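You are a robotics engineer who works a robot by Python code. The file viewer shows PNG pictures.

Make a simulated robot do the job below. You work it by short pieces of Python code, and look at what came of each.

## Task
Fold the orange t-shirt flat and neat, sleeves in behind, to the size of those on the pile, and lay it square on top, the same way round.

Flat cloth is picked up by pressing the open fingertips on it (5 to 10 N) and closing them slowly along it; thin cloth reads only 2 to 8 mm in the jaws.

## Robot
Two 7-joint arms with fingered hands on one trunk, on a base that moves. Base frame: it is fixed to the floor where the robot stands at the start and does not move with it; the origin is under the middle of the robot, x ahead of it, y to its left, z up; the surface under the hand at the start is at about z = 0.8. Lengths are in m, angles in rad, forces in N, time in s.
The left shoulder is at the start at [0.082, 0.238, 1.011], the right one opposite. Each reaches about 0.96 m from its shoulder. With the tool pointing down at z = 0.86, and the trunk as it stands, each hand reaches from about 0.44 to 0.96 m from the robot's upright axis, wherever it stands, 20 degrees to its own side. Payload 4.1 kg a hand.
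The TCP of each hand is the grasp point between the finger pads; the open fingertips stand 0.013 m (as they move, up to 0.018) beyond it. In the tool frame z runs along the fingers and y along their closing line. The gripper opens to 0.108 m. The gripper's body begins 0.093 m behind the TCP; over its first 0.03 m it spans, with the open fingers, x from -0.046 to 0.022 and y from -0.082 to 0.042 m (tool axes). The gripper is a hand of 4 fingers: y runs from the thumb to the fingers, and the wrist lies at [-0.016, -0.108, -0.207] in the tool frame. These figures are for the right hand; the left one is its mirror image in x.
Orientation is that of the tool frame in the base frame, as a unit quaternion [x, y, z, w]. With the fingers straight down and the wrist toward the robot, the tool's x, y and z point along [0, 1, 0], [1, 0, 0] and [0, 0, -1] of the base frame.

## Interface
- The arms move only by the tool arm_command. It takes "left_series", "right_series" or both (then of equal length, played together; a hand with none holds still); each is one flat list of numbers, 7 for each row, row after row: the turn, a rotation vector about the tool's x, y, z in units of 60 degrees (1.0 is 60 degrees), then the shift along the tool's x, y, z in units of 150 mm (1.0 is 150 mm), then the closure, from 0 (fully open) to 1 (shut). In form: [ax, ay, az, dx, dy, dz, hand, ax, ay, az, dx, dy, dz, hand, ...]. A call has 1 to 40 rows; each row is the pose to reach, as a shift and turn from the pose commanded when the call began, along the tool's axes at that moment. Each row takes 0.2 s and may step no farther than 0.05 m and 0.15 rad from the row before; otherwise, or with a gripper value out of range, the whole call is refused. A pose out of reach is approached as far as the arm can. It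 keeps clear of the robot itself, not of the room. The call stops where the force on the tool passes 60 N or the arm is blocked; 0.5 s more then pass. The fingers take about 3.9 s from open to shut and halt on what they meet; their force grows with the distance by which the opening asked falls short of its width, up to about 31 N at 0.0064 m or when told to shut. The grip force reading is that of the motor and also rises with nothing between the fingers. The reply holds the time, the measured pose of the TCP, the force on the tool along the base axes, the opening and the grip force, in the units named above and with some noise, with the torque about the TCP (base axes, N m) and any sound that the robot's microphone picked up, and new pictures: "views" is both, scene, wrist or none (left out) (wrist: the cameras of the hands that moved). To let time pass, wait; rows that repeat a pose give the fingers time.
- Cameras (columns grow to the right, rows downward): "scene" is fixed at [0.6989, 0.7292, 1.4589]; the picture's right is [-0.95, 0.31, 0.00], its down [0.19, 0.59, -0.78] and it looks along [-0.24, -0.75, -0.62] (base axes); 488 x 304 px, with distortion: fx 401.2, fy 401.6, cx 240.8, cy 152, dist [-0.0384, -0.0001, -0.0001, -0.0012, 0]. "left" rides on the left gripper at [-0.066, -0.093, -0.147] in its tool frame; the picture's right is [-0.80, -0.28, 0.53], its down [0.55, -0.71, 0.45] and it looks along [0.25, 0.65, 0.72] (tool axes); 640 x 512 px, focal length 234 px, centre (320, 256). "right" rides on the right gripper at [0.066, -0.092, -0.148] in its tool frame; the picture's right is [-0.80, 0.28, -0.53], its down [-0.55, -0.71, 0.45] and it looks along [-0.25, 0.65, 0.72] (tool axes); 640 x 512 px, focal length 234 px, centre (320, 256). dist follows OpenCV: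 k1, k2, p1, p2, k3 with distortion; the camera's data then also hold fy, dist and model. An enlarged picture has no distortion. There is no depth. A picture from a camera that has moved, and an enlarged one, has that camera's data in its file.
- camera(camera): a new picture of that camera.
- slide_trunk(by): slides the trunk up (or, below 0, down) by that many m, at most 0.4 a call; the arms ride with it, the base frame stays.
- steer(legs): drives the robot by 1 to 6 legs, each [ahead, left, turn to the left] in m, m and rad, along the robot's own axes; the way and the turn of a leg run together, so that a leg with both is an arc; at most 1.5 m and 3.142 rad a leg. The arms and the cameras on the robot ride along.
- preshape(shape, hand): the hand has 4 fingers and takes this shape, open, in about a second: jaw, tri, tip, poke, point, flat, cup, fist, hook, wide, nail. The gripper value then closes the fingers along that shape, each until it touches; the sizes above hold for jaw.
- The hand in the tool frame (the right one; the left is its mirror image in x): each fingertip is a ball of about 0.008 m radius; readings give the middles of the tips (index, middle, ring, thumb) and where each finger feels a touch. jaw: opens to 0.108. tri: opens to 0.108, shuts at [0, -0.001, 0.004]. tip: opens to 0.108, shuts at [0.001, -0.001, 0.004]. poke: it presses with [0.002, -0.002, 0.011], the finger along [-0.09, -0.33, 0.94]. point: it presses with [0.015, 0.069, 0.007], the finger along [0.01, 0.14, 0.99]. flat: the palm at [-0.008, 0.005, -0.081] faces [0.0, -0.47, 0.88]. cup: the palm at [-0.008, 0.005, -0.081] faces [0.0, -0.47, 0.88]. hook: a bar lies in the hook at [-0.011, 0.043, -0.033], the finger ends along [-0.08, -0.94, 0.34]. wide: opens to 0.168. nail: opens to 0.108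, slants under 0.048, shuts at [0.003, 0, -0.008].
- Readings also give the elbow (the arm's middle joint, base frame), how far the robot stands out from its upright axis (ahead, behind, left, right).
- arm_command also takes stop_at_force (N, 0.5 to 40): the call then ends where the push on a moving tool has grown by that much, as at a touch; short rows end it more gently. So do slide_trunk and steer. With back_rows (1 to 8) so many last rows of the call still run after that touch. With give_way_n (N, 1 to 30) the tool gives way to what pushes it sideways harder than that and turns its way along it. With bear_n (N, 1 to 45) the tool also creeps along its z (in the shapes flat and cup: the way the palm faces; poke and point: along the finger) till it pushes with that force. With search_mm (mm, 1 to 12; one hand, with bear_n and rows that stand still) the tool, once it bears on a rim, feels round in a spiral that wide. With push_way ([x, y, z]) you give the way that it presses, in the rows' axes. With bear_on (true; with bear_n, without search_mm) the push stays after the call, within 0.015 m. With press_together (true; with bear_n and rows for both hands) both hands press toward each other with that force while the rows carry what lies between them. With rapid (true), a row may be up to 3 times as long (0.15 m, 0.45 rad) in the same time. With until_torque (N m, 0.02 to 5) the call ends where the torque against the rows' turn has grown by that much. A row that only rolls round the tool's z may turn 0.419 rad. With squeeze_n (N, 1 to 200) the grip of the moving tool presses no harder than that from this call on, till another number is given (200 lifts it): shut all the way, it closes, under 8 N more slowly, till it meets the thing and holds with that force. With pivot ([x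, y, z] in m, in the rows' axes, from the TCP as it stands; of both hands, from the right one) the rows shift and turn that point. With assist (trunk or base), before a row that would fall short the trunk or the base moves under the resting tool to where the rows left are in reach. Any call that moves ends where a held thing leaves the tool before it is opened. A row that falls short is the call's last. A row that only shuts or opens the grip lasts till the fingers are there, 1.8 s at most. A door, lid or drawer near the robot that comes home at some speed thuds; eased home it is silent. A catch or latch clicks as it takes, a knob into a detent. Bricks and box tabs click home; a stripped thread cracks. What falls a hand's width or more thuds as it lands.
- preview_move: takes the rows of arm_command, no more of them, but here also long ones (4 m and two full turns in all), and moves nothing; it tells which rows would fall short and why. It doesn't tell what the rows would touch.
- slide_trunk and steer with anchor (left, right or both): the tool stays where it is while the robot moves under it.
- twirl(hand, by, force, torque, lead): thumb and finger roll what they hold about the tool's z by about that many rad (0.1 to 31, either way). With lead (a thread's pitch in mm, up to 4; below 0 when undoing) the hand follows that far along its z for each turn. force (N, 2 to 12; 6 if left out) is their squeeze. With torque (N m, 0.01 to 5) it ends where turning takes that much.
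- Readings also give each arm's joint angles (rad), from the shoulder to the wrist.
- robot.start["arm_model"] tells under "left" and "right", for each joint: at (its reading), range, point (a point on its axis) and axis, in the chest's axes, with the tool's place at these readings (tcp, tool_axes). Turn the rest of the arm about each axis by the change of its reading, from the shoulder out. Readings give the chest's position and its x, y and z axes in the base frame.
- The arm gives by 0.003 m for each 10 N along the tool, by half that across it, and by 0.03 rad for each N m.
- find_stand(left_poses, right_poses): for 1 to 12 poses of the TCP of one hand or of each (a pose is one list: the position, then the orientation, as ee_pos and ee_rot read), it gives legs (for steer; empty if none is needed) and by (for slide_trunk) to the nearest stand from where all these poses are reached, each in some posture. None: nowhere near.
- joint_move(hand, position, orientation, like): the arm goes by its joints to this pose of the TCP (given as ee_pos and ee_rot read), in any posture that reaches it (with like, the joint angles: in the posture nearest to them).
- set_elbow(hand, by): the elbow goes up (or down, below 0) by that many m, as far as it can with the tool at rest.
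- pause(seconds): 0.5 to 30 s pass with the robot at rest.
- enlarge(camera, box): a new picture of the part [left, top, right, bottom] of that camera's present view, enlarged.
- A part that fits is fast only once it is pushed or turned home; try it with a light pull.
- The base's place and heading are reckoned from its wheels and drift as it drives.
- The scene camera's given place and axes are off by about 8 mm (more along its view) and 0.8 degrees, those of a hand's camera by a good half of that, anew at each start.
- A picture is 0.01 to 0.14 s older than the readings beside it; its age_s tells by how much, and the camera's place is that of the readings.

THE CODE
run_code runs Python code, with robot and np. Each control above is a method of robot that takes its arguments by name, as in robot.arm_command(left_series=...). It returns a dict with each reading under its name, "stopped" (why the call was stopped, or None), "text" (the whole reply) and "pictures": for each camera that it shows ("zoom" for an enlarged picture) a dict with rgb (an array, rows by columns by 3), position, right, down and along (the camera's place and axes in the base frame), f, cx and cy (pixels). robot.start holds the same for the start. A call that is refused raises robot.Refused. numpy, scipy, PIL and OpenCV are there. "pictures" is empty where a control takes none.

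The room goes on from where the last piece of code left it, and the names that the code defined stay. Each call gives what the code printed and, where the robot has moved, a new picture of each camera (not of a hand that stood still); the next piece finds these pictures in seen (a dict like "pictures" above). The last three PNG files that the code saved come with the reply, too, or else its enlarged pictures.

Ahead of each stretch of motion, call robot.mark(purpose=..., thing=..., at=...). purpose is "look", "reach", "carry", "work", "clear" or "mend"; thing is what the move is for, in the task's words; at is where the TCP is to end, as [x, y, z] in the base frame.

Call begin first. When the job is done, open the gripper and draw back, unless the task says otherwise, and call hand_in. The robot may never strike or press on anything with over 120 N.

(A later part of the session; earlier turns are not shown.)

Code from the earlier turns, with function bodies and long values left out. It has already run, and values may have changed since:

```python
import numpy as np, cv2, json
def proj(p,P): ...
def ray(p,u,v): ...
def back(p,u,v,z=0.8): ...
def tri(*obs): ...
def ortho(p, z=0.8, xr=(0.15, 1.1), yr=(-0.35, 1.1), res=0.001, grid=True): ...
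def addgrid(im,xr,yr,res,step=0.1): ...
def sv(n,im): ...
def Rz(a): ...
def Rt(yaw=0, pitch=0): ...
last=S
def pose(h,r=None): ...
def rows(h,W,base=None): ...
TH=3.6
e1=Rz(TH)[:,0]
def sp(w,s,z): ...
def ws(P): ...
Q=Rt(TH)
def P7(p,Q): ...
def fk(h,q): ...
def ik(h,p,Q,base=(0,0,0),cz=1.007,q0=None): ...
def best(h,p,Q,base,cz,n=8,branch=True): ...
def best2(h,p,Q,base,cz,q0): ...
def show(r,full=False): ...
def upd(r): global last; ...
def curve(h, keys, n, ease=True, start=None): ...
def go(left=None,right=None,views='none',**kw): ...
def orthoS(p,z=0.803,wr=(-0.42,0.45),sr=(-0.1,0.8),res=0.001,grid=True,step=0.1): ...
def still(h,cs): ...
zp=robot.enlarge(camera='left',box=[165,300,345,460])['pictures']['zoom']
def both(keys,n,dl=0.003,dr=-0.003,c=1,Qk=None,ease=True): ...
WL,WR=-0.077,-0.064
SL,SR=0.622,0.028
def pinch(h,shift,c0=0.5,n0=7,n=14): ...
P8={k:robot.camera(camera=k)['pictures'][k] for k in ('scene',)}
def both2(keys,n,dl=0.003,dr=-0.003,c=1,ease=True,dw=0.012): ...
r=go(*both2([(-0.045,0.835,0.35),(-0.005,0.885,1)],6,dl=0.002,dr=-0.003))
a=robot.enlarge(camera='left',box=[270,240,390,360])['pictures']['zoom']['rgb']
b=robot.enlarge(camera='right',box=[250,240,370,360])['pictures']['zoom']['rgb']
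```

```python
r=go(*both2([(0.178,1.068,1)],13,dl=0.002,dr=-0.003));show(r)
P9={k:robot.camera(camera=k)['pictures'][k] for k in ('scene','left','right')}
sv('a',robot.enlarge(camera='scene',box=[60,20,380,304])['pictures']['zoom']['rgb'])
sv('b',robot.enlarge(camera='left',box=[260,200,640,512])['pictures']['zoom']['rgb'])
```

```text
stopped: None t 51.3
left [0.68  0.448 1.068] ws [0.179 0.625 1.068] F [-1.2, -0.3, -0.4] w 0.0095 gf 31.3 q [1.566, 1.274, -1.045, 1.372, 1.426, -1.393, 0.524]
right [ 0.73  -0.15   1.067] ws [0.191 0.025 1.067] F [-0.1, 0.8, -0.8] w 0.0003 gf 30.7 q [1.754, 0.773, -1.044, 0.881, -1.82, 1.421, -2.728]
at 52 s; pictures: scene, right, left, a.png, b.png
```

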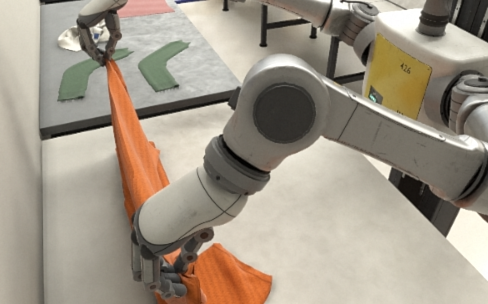

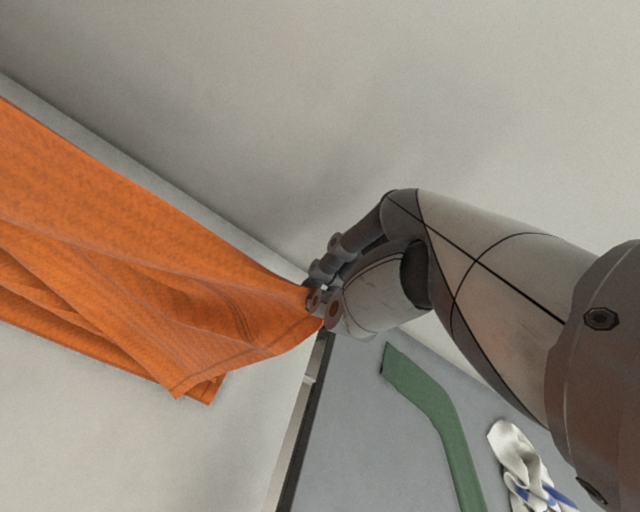

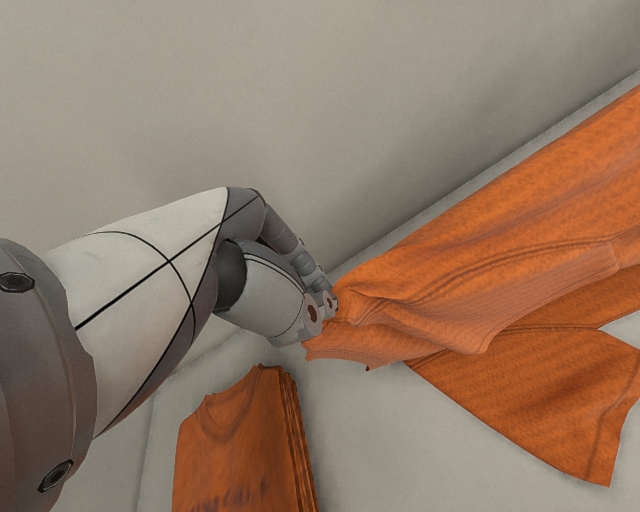

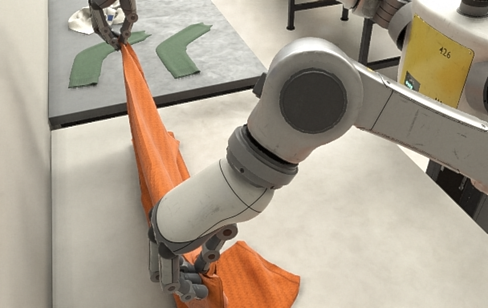

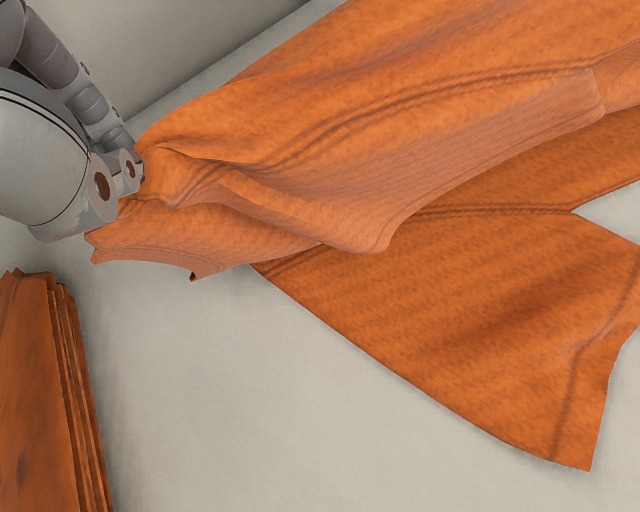

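```python
L=P9['left'];Rr=P9['right']
print('far cuff_out',ws(back(L,610,487,0.803)),'armpit',ws(back(L,598,328,0.803)),'hem corner',ws(back(Rr,209,404,0.803)))
for z in (0.82,0.84,0.86,0.88): print('hang tip',ws(back(L,482,353,z)))
for z in (0.94,0.96,0.98,1.0): print('hang hem',ws(back(Rr,175,398,z)))
zq=robot.enlarge(camera='left',box=[150,350,340,512])['pictures']['zoom']
sv('c',np.hstack([ortho(zp,z=0.855,xr=(0.35,0.8),yr=(0.58,1.02),res=0.0006),ortho(zq,z=0.855,xr=(0.35,0.8),yr=(0.58,1.02),res=0.0006)]))
sv('a',np.hstack([orthoS(L,z=0.805,wr=(-0.1,0.3),sr=(0.3,0.75),res=0.0006,step=0.05),orthoS(Rr,z=0.805,wr=(-0.1,0.3),sr=(-0.08,0.35),res=0.0006,step=0.05)]))
```

```text
far cuff_out [-0.004  0.514  0.803] armpit [0.113 0.412 0.803] hem corner [0.119 0.018 0.803]
hang tip [0.136 0.535 0.82 ]
hang tip [0.134 0.536 0.84 ]
hang tip [0.131 0.538 0.86 ]
hang tip [0.129 0.539 0.88 ]
hang hem [0.107 0.072 0.94 ]
hang hem [0.106 0.073 0.96 ]
hang hem [0.106 0.075 0.98 ]
hang hem [0.105 0.076 1.   ]
at 52 s; pictures: c.png, a.png
```

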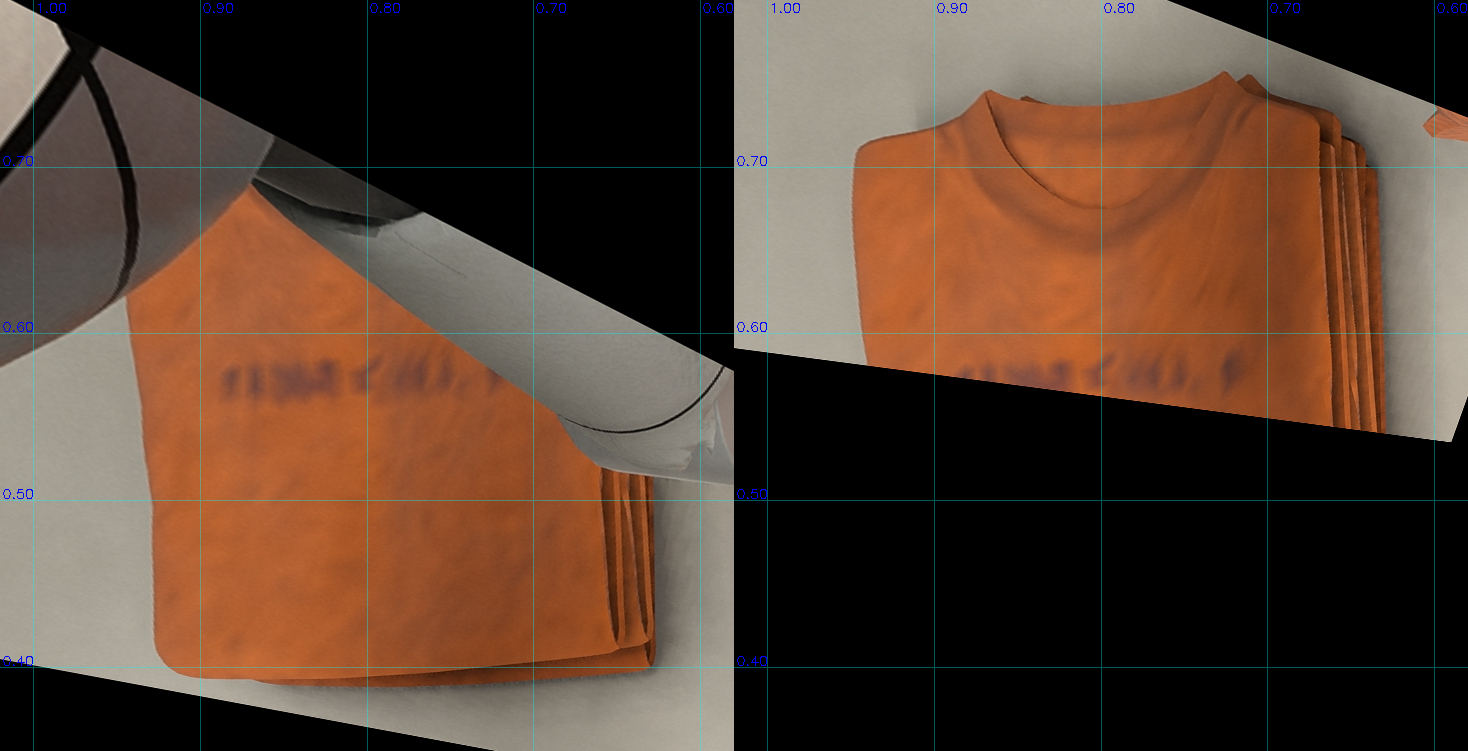

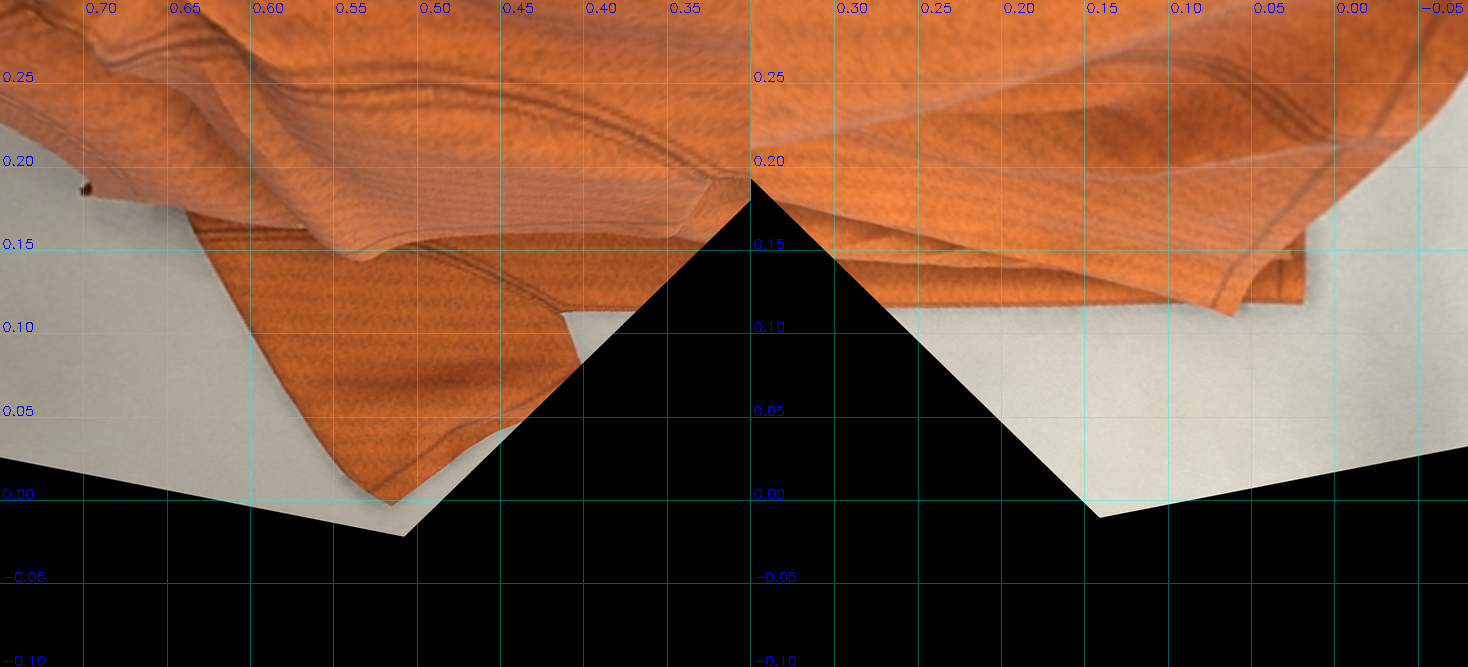

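```python
za=robot.enlarge(camera='right',box=[0,180,360,468])['pictures']['zoom']
zb=robot.enlarge(camera='scene',box=[70,40,230,220])['pictures']['zoom']
sv('a',za['rgb']);sv('b',cv2.resize(zb['rgb'],None,fx=2.5,fy=2.5,interpolation=cv2.INTER_CUBIC))
X,e=tri((P9['right'],175,398),(P9['scene'],157,148));print(ws(X),e)
for z in (0.82,0.86,0.9,0.94,0.98,1.02): print(z,proj(P9['scene'],back(P9['right'],175,398,z)))
```

```text
[0.114 0.063 0.824] [np.float64(0.0038088846785727334), np.float64(0.0038088846785728513)]
0.82 [160.113 148.93 ]
0.86 [158.877 136.967]
0.9 [157.579 124.366]
0.94 [156.217 111.078]
0.98 [154.786  97.048]
1.02 [153.279  82.218]
at 52 s; pictures: a.png, b.png
```

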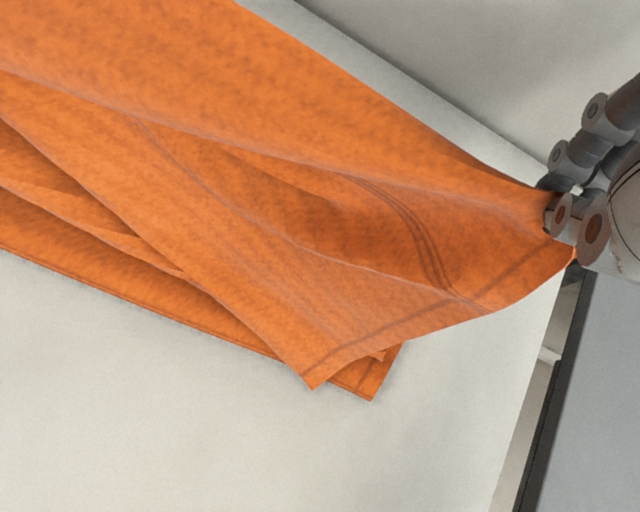

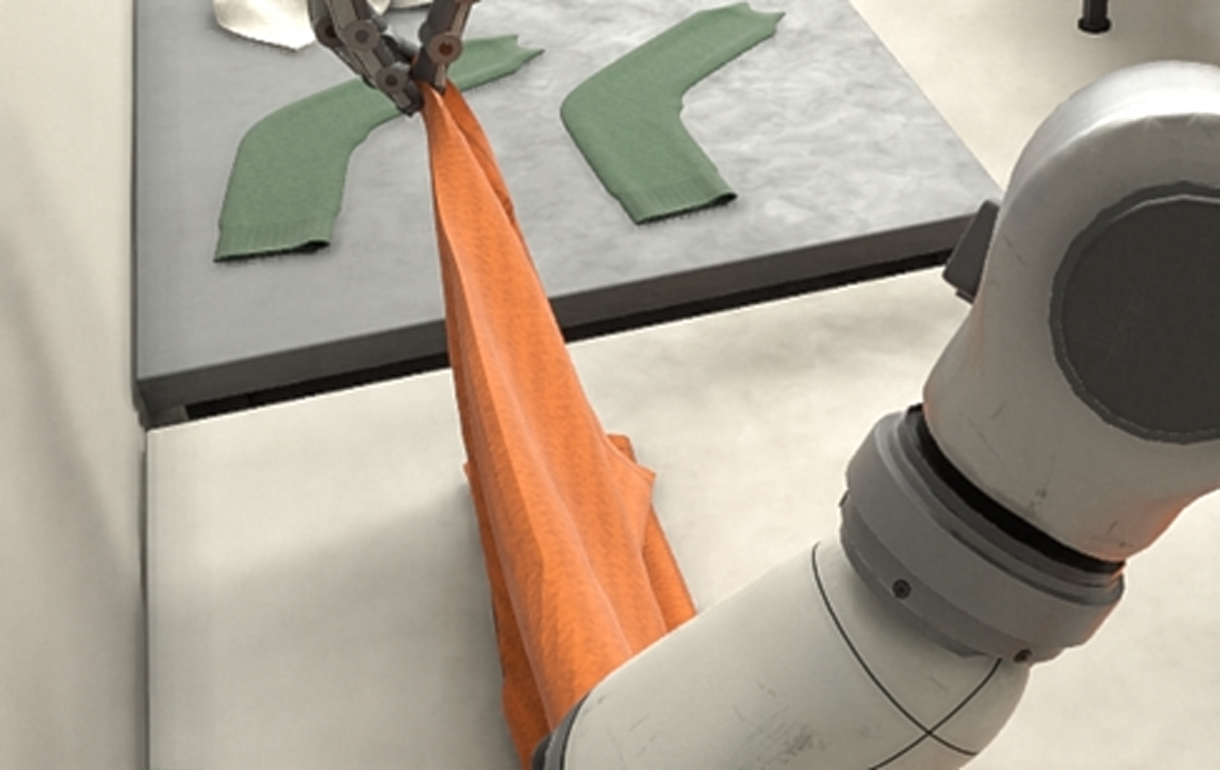

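```python
for n,(a,b) in dict(seam=((487,314),(515/2.5,215/2.5)),kink=((312,390),(655/2.5,475/2.5)),flapcorner=((371,401),(628/2.5,437/2.5))).items():
    X,e=tri((za,*a),(zb,*b));print(n,ws(X),np.round(e,4))
zc_=robot.enlarge(camera='right',box=[130,300,290,428])['pictures']['zoom']
zd=robot.enlarge(camera='left',box=[440,120,640,380])['pictures']['zoom']
ze=robot.enlarge(camera='right',box=[0,160,200,400])['pictures']['zoom']
sv('a',zc_['rgb']);sv('b',np.hstack([zd['rgb'],ze['rgb']]))
```

```text
seam [0.162 0.015 0.98 ] [0.002 0.002]
kink [0.111 0.061 0.812] [0.001 0.001]
flapcorner [0.118 0.019 0.814] [0.001 0.001]
at 52 s; pictures: a.png, b.png
```

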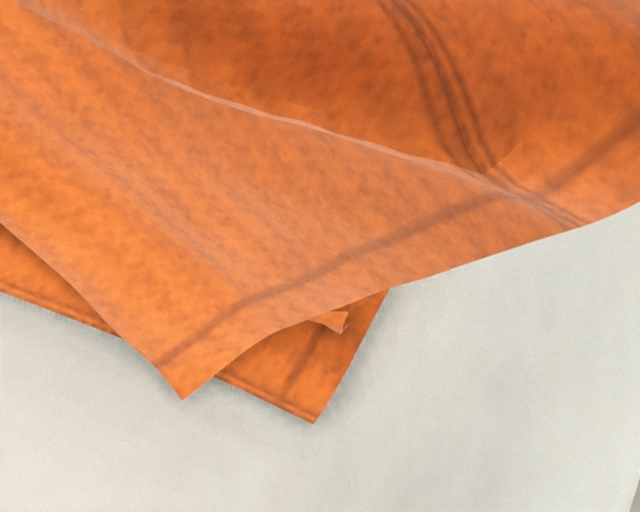

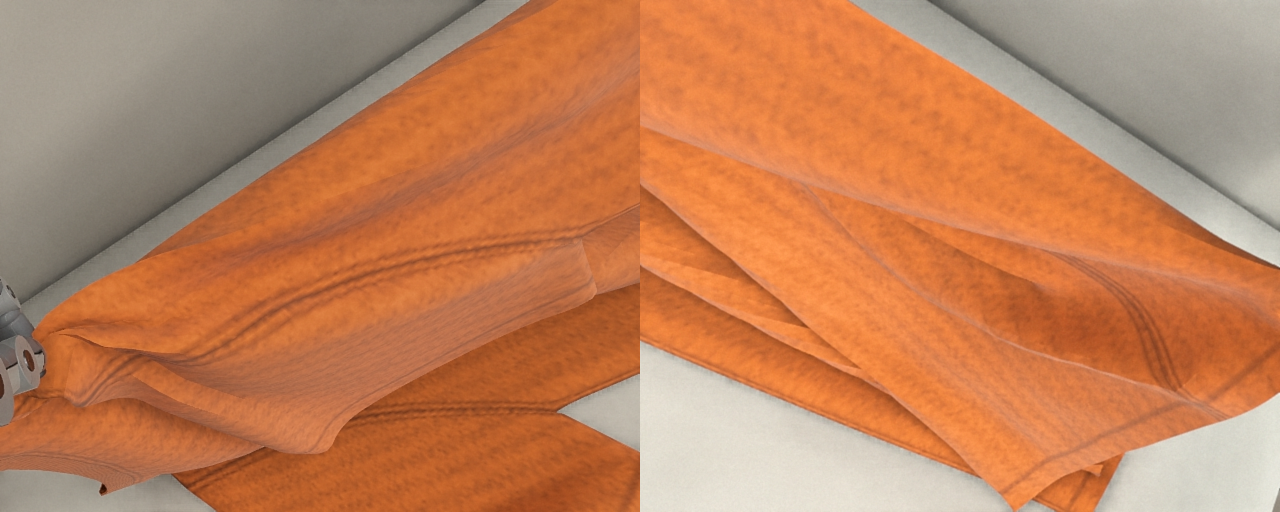

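```python
robot.mark(purpose='mend',thing='orange t-shirt, back layer slipped from the hem pinch',at=[float(x) for x in sp(-0.015,SR,0.905)])
r=go(*both2([(0.16,1.04,0.15),(-0.025,0.905,1)],13,dl=0.001,dr=-0.002));show(r)
P10={k:robot.camera(camera=k)['pictures'][k] for k in ('scene','left','right')}
za=robot.enlarge(camera='right',box=[60,170,420,458])['pictures']['zoom']
zb=robot.enlarge(camera='scene',box=[110,70,290,230])['pictures']['zoom']
sv('a',za['rgb']);sv('b',cv2.resize(zb['rgb'],None,fx=2.5,fy=2.5,interpolation=cv2.INTER_CUBIC))
```

```text
stopped: None t 55.6
left [0.476 0.432 0.905] ws [-0.026  0.622  0.905] F [0.6, 1.0, 0.8] w 0.0095 gf 31.5 q [1.117, 1.85, -1.079, 2.306, 1.265, -0.991, 1.011]
right [ 0.526 -0.161  0.904] ws [-0.013  0.026  0.904] F [2.1, 0.1, 0.5] w 0.0 gf 31.0 q [1.464, 1.148, -1.068, 1.939, -1.911, 1.398, -2.065]
at 56 s; pictures: scene, right, left, a.png, b.png
```

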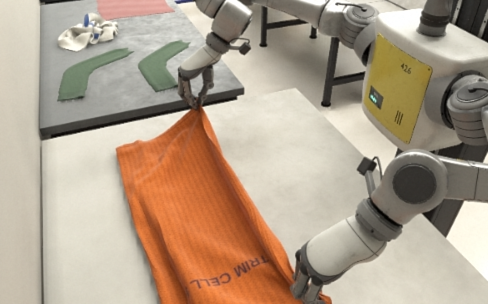

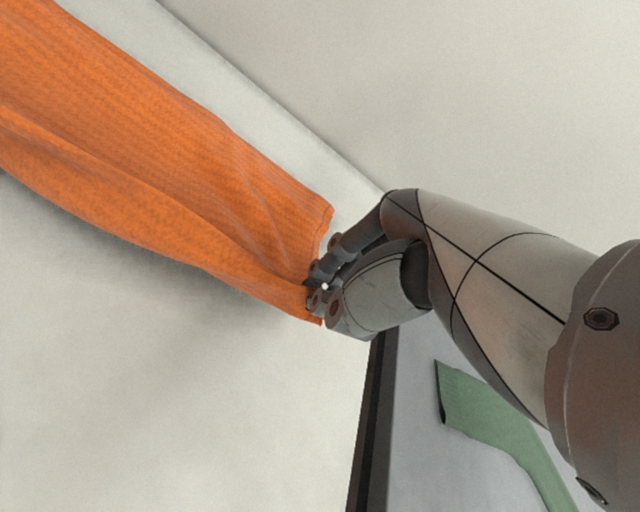

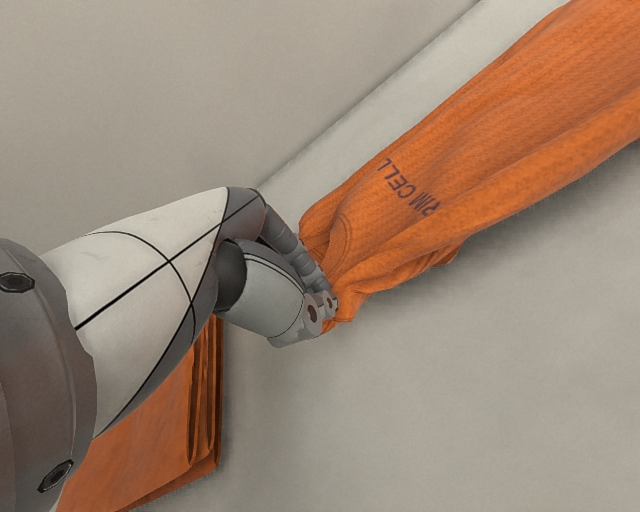

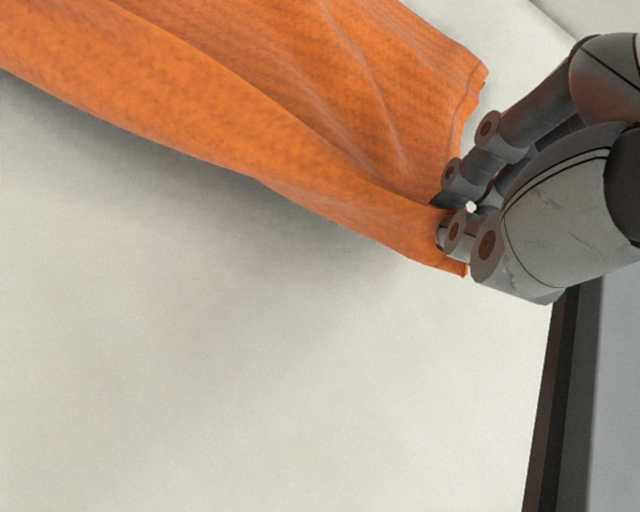

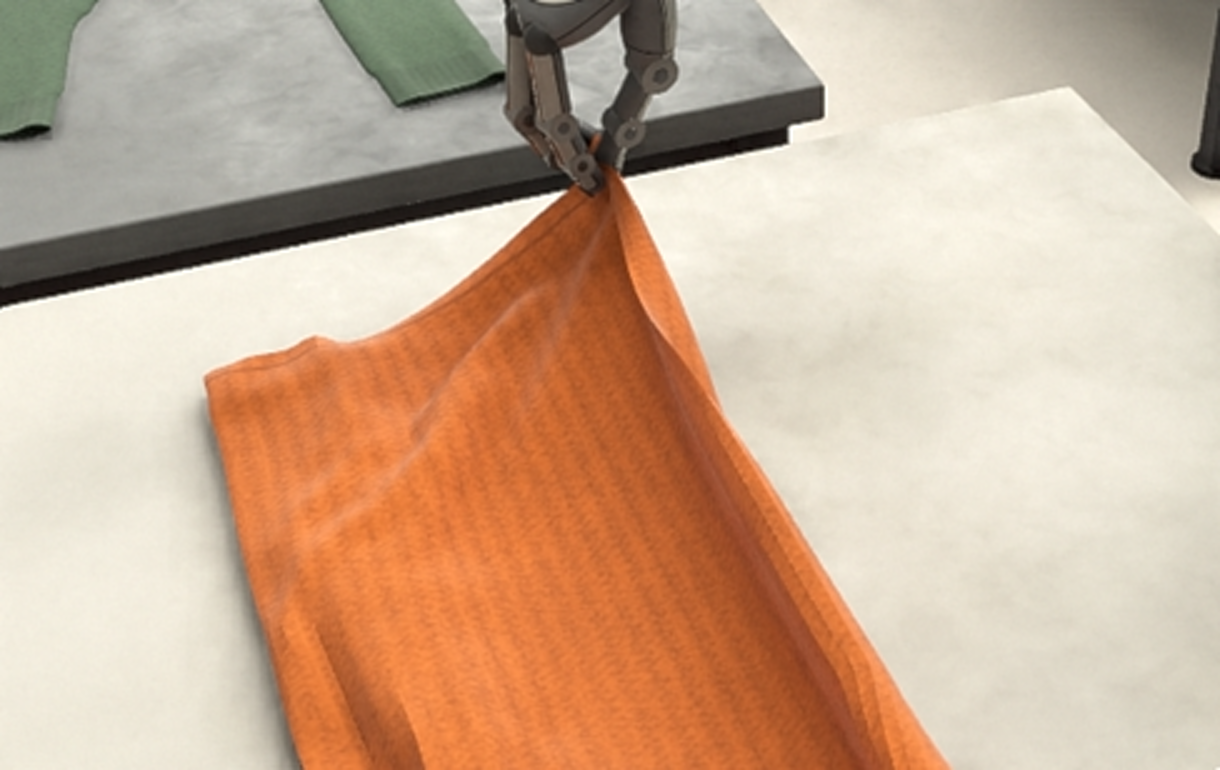

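```python
Ls=curve('left',[(sp(-0.01,0.612,0.897),Q,1,1)],10)
Rs=curve('right',[(sp(0.035,0.027,0.895),Q,1,0.35),(sp(0.105,0.03,0.835),Q,1,1)],10)
r=go(Ls,Rs);show(r)
def look(boxr=(60,170,420,458),boxs=(100,80,280,240)):
    global za,zb,PP
    PP={k:robot.camera(camera=k)['pictures'][k] for k in ('scene','left','right')}
    za=robot.enlarge(camera='right',box=list(boxr))['pictures']['zoom']
    zb=robot.enlarge(camera='scene',box=list(boxs))['pictures']['zoom']
    sv('a',za['rgb']);sv('b',cv2.resize(zb['rgb'],None,fx=2.5,fy=2.5,interpolation=cv2.INTER_CUBIC))
look((60,220,420,508))
```

```text
stopped: None t 59.4
left [0.493 0.424 0.897] ws [-0.01   0.613  0.897] F [-1.4, -0.1, -0.5] w 0.0095 gf 31.4 q [1.112, 1.792, -1.079, 2.281, 1.222, -1.011, 1.047]
right [ 0.644 -0.15   0.835] ws [0.105 0.031 0.835] F [0.4, 0.1, 0.0] w 0.0 gf 30.4 q [1.395, 0.948, -1.136, 1.546, -2.018, 1.225, -2.257]
at 60 s; pictures: scene, right, left, a.png, b.png
```

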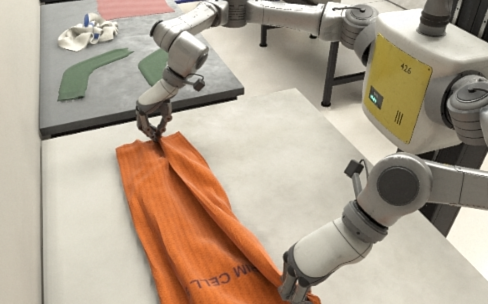

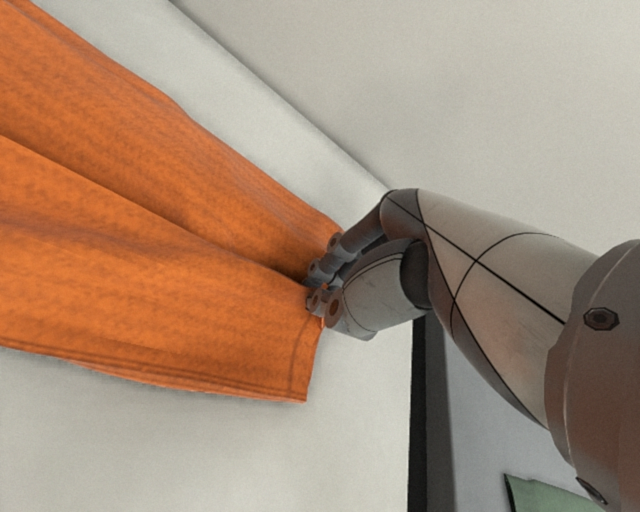

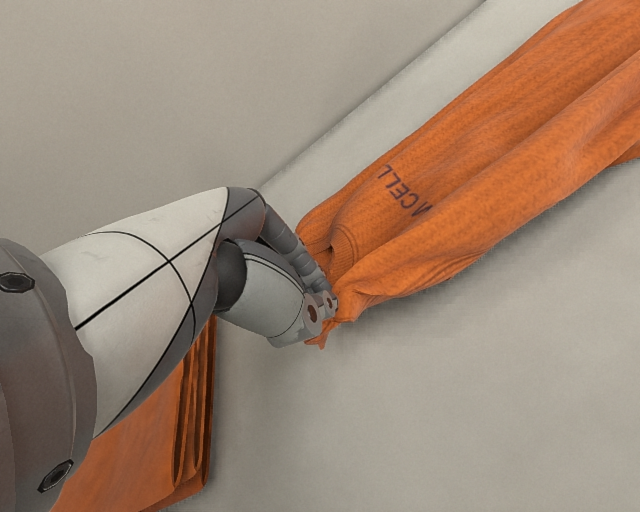

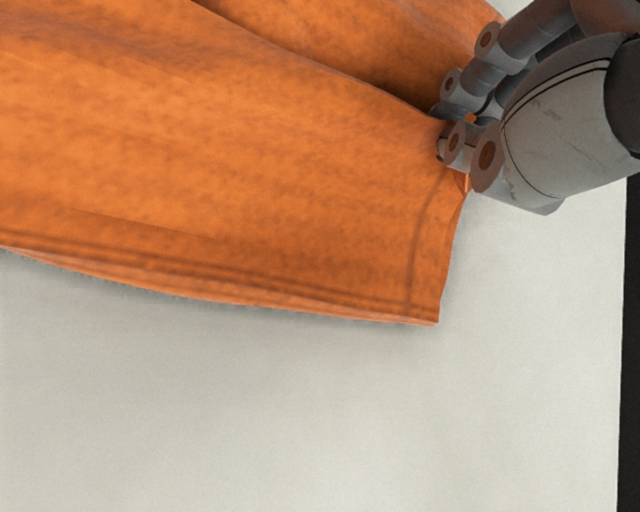

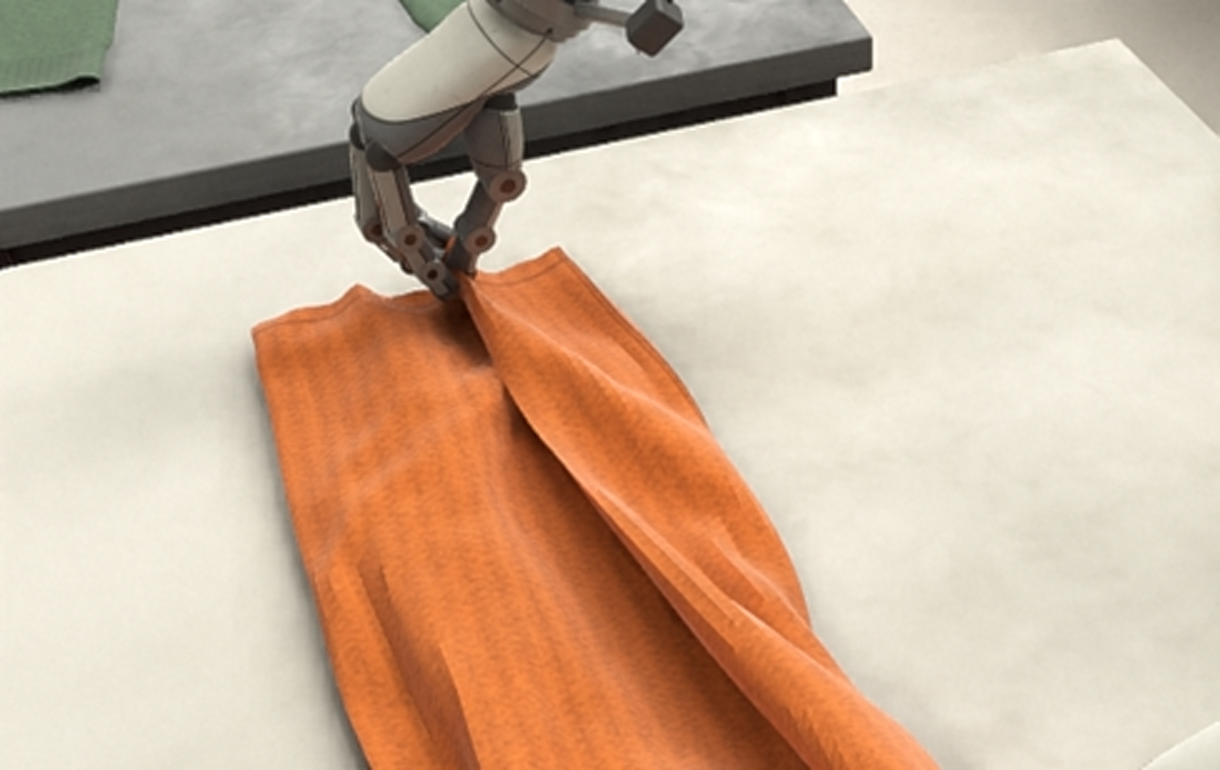

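```python
X,e=tri((za,438,323),(zb,560/2.5,248/2.5));print(ws(X),e,ws(back(za,438,323,0.803)))
cw,cs_=ws(back(za,438,323,0.803))[:2]
Rs=curve('right',[(sp(0.1,0.031,0.84),Q,0.72,0.45),(sp(0.075,0.035,0.87),Q,0.6,0.7),(sp(cw+0.012,cs_+0.025,0.855),Q,0.55,1)],13,ease=False)
r=go(right=Rs);show(r)
look((120,200,480,488))
sv('c',orthoS(PP['right'],z=0.803,wr=(-0.12,0.27),sr=(-0.08,0.35),res=0.0006,step=0.05))
```

```text
[0.044 0.011 0.822] [np.float64(0.0019100557826840672), np.float64(0.0019100557826841641)] [0.046 0.002 0.803]
stopped: None t 64.9
left [0.493 0.423 0.897] ws [-0.009  0.612  0.897] F [-0.3, 1.1, -0.1] w 0.0095 gf 30.9 q [1.112, 1.789, -1.079, 2.281, 1.218, -1.014, 1.049]
right [ 0.597 -0.157  0.855] ws [0.058 0.026 0.855] F [1.2, 1.0, 1.7] w 0.0482 gf 0.0 q [1.405, 1.035, -1.121, 1.723, -2.0, 1.285, -2.169]
at 65 s; pictures: scene, right, a.png, b.png, c.png
```

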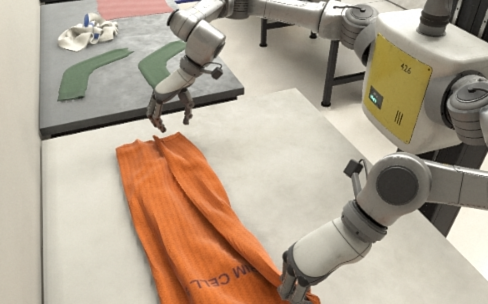

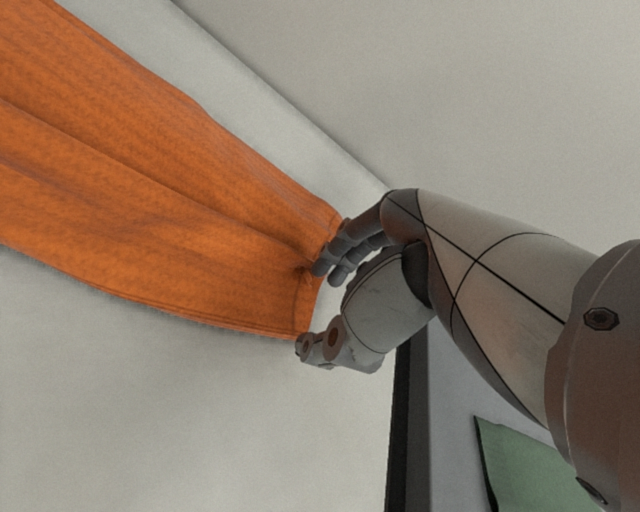

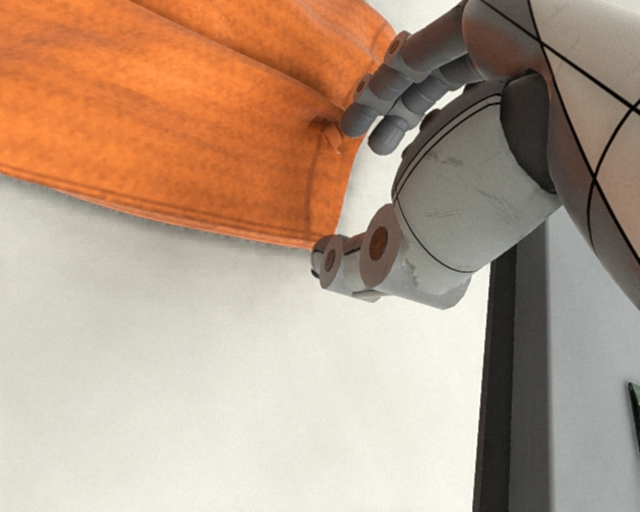

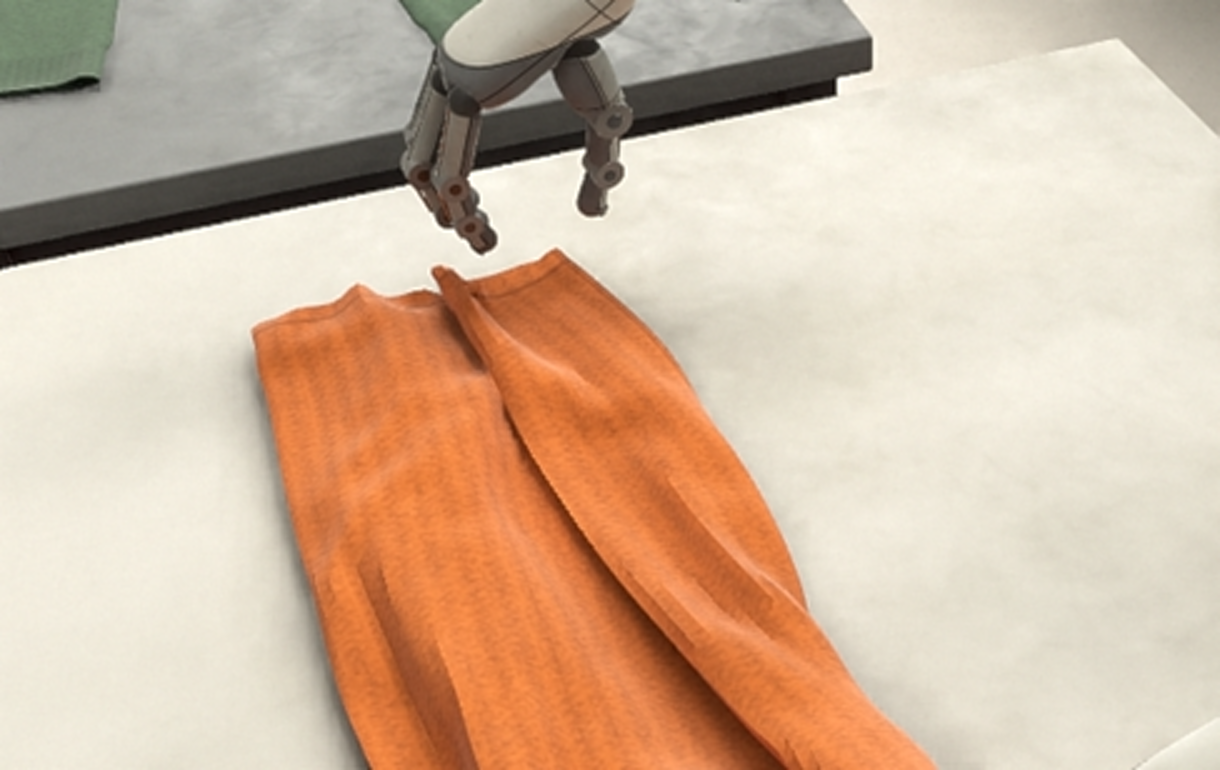

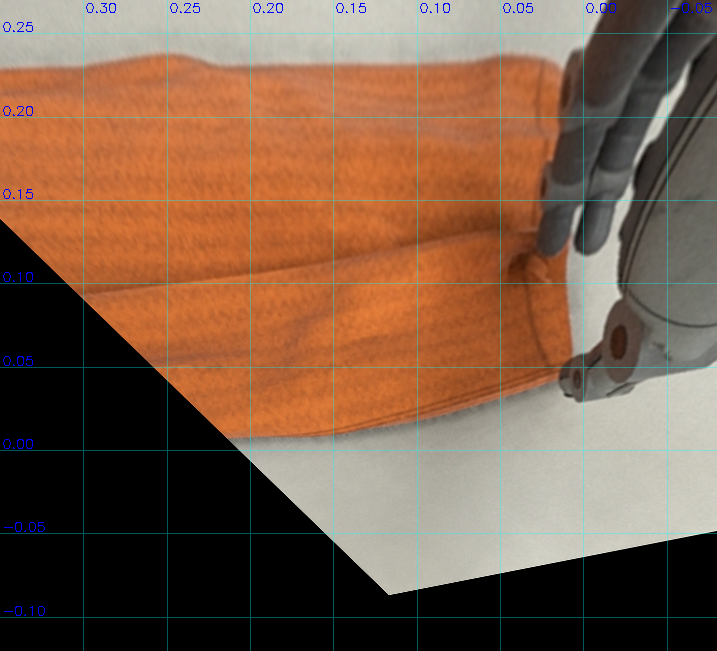

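```python
Qs=Rt(TH+13,-8)
tipoff=np.array([0,0.032,0.004])
tgt=sp(0.031,0.10,0.8125)   # middle between index and middle fingertip centres
p=tgt-Qs@tipoff
print(ws(p))
r=go(right=curve('right',[(p+np.array([0,0,0.03]),Qs,0.55,0.65),(p+np.array([0,0,0.003]),Qs,0.55,1)],8));show(r)
look((160,180,420,388))
```

```text
[0.001 0.093 0.821]
stopped: None t 67.0
left [0.493 0.423 0.897] ws [-0.01   0.612  0.897] F [-1.0, 1.4, -0.2] w 0.0095 gf 31.1 q [1.112, 1.791, -1.079, 2.281, 1.222, -1.014, 1.047]
right [ 0.535 -0.095  0.824] ws [-0.     0.092  0.824] F [0.4, 0.7, 0.2] w 0.0484 gf 0.0 q [1.396, 0.942, -1.14, 1.773, -1.883, 1.304, -2.279]
at 67 s; pictures: scene, right, a.png, b.png
```

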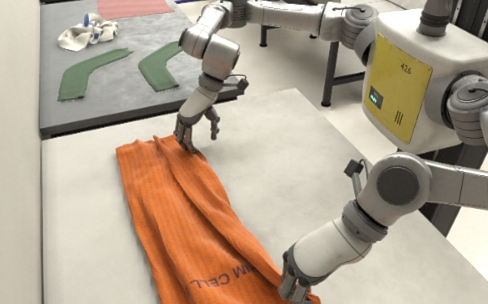

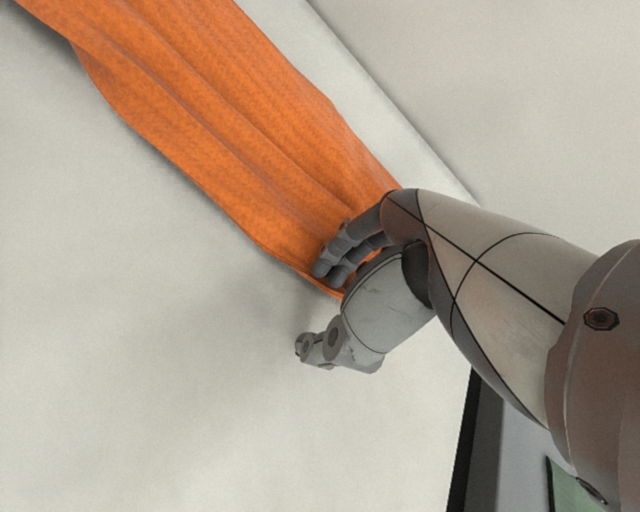

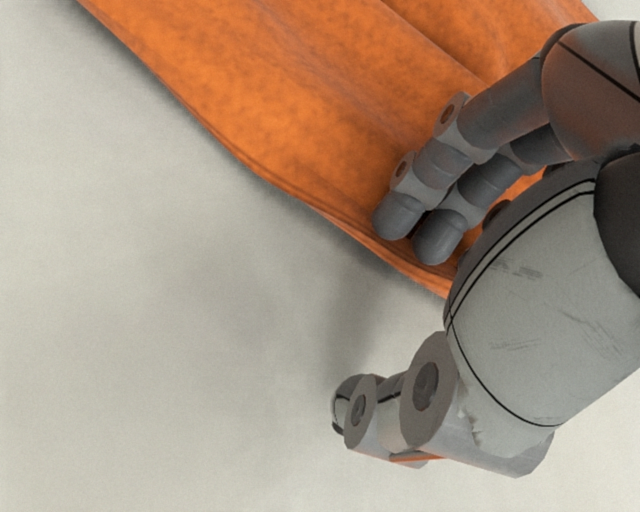

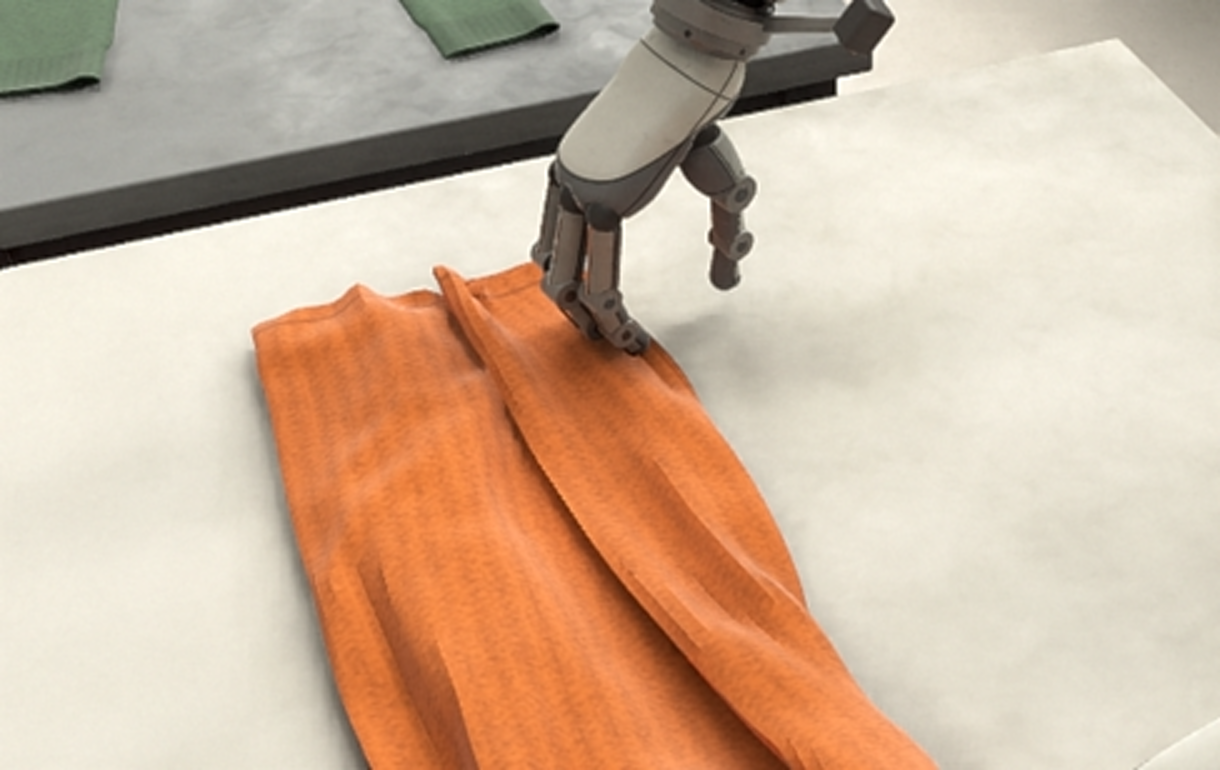

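```python
p,Qq=pose('right')
W=[(p,Qq,0.55)]*6+[(p-0.04*t*e1,Qq,0.55) for t in np.arange(1,7)/6]
r=go(right=W,bear_n=5);show(r)
look((100,130,420,386))
```

```text
stopped: None t 70.0
left [0.493 0.423 0.897] ws [-0.01   0.612  0.897] F [-1.1, 1.4, -0.3] w 0.0095 gf 31.1 q [1.112, 1.789, -1.079, 2.279, 1.222, -1.014, 1.047]
right [ 0.495 -0.097  0.82 ] ws [-0.041  0.092  0.82 ] F [2.0, 0.1, 1.2] w 0.0487 gf 0.0 q [1.388, 0.981, -1.141, 1.92, -1.908, 1.335, -2.173]
at 70 s; pictures: scene, right, a.png, b.png
```

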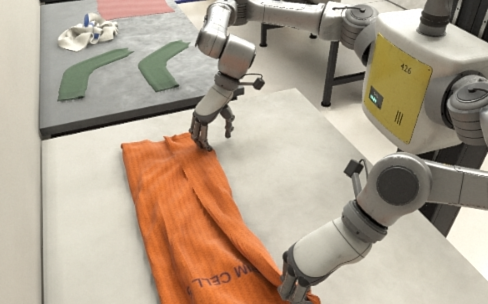

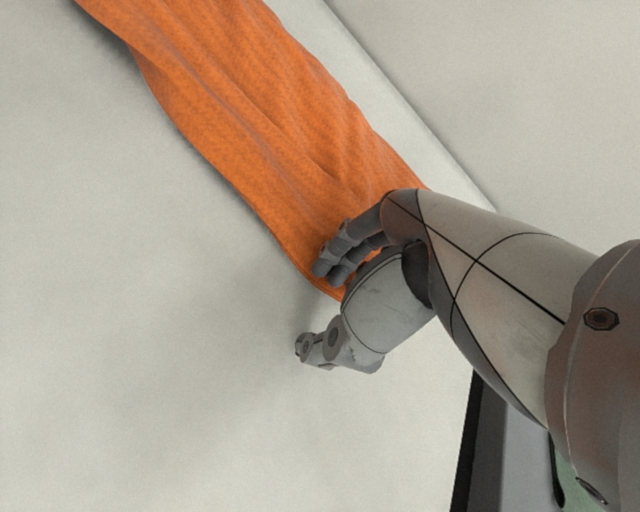

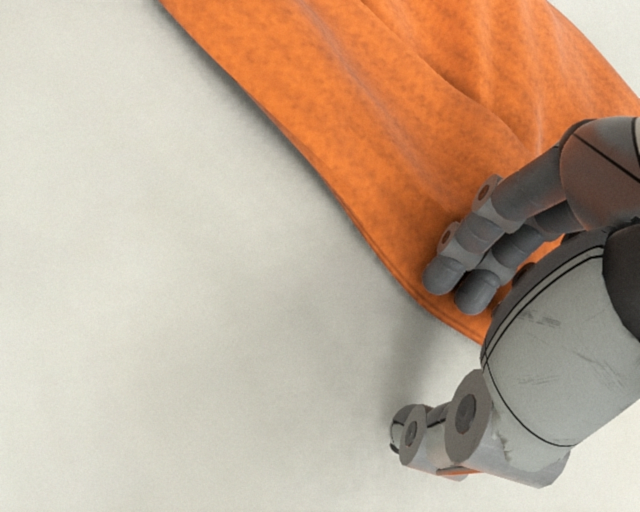

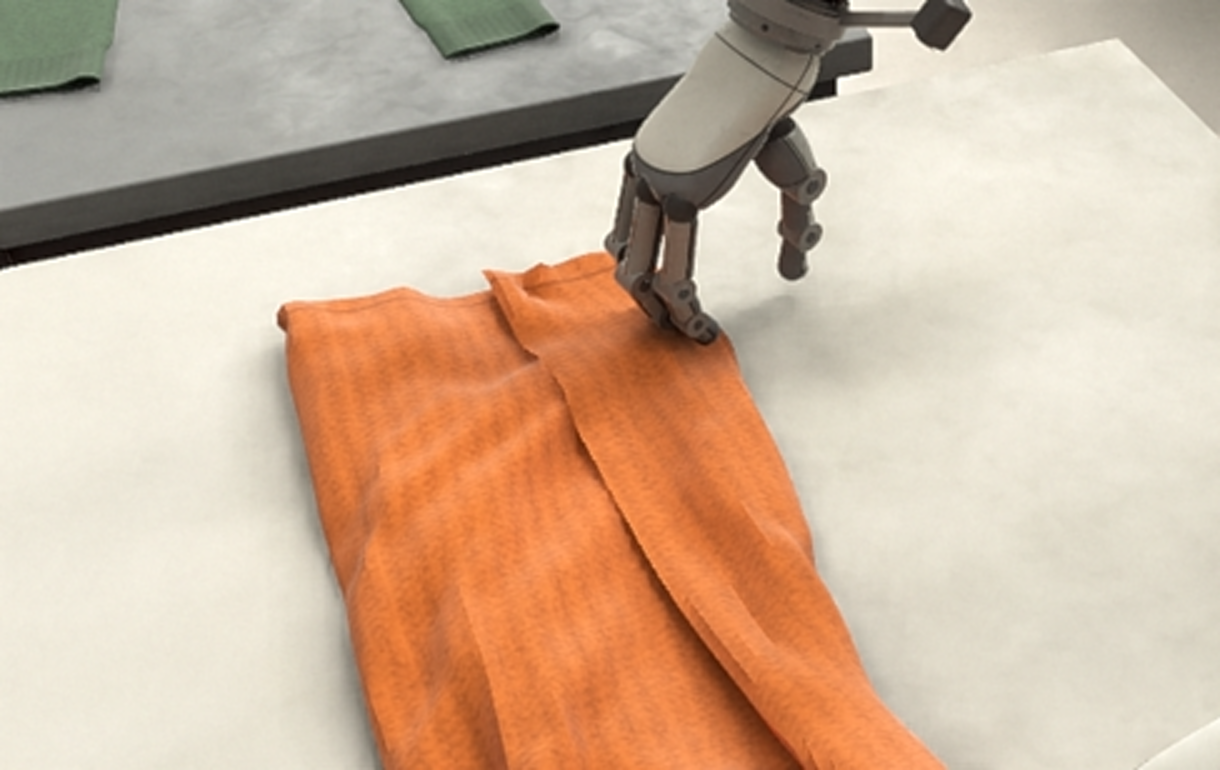

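```python
sv('c',orthoS(PP['right'],z=0.808,wr=(-0.12,0.27),sr=(-0.08,0.45),res=0.0005,step=0.05))
sv('a',orthoS(PP['scene'],z=0.808,wr=(-0.15,0.3),sr=(-0.08,0.6),res=0.0006,step=0.05))
print(last['right_fingertips'])
```

```text
[[0.008, 0.0321, 0.0048], [-0.0088, 0.0324, 0.0039], [-0.0289, 0.032, -0.0006], [-0.0025, -0.032, 0.0027]]
at 70 s; pictures: c.png, a.png
```

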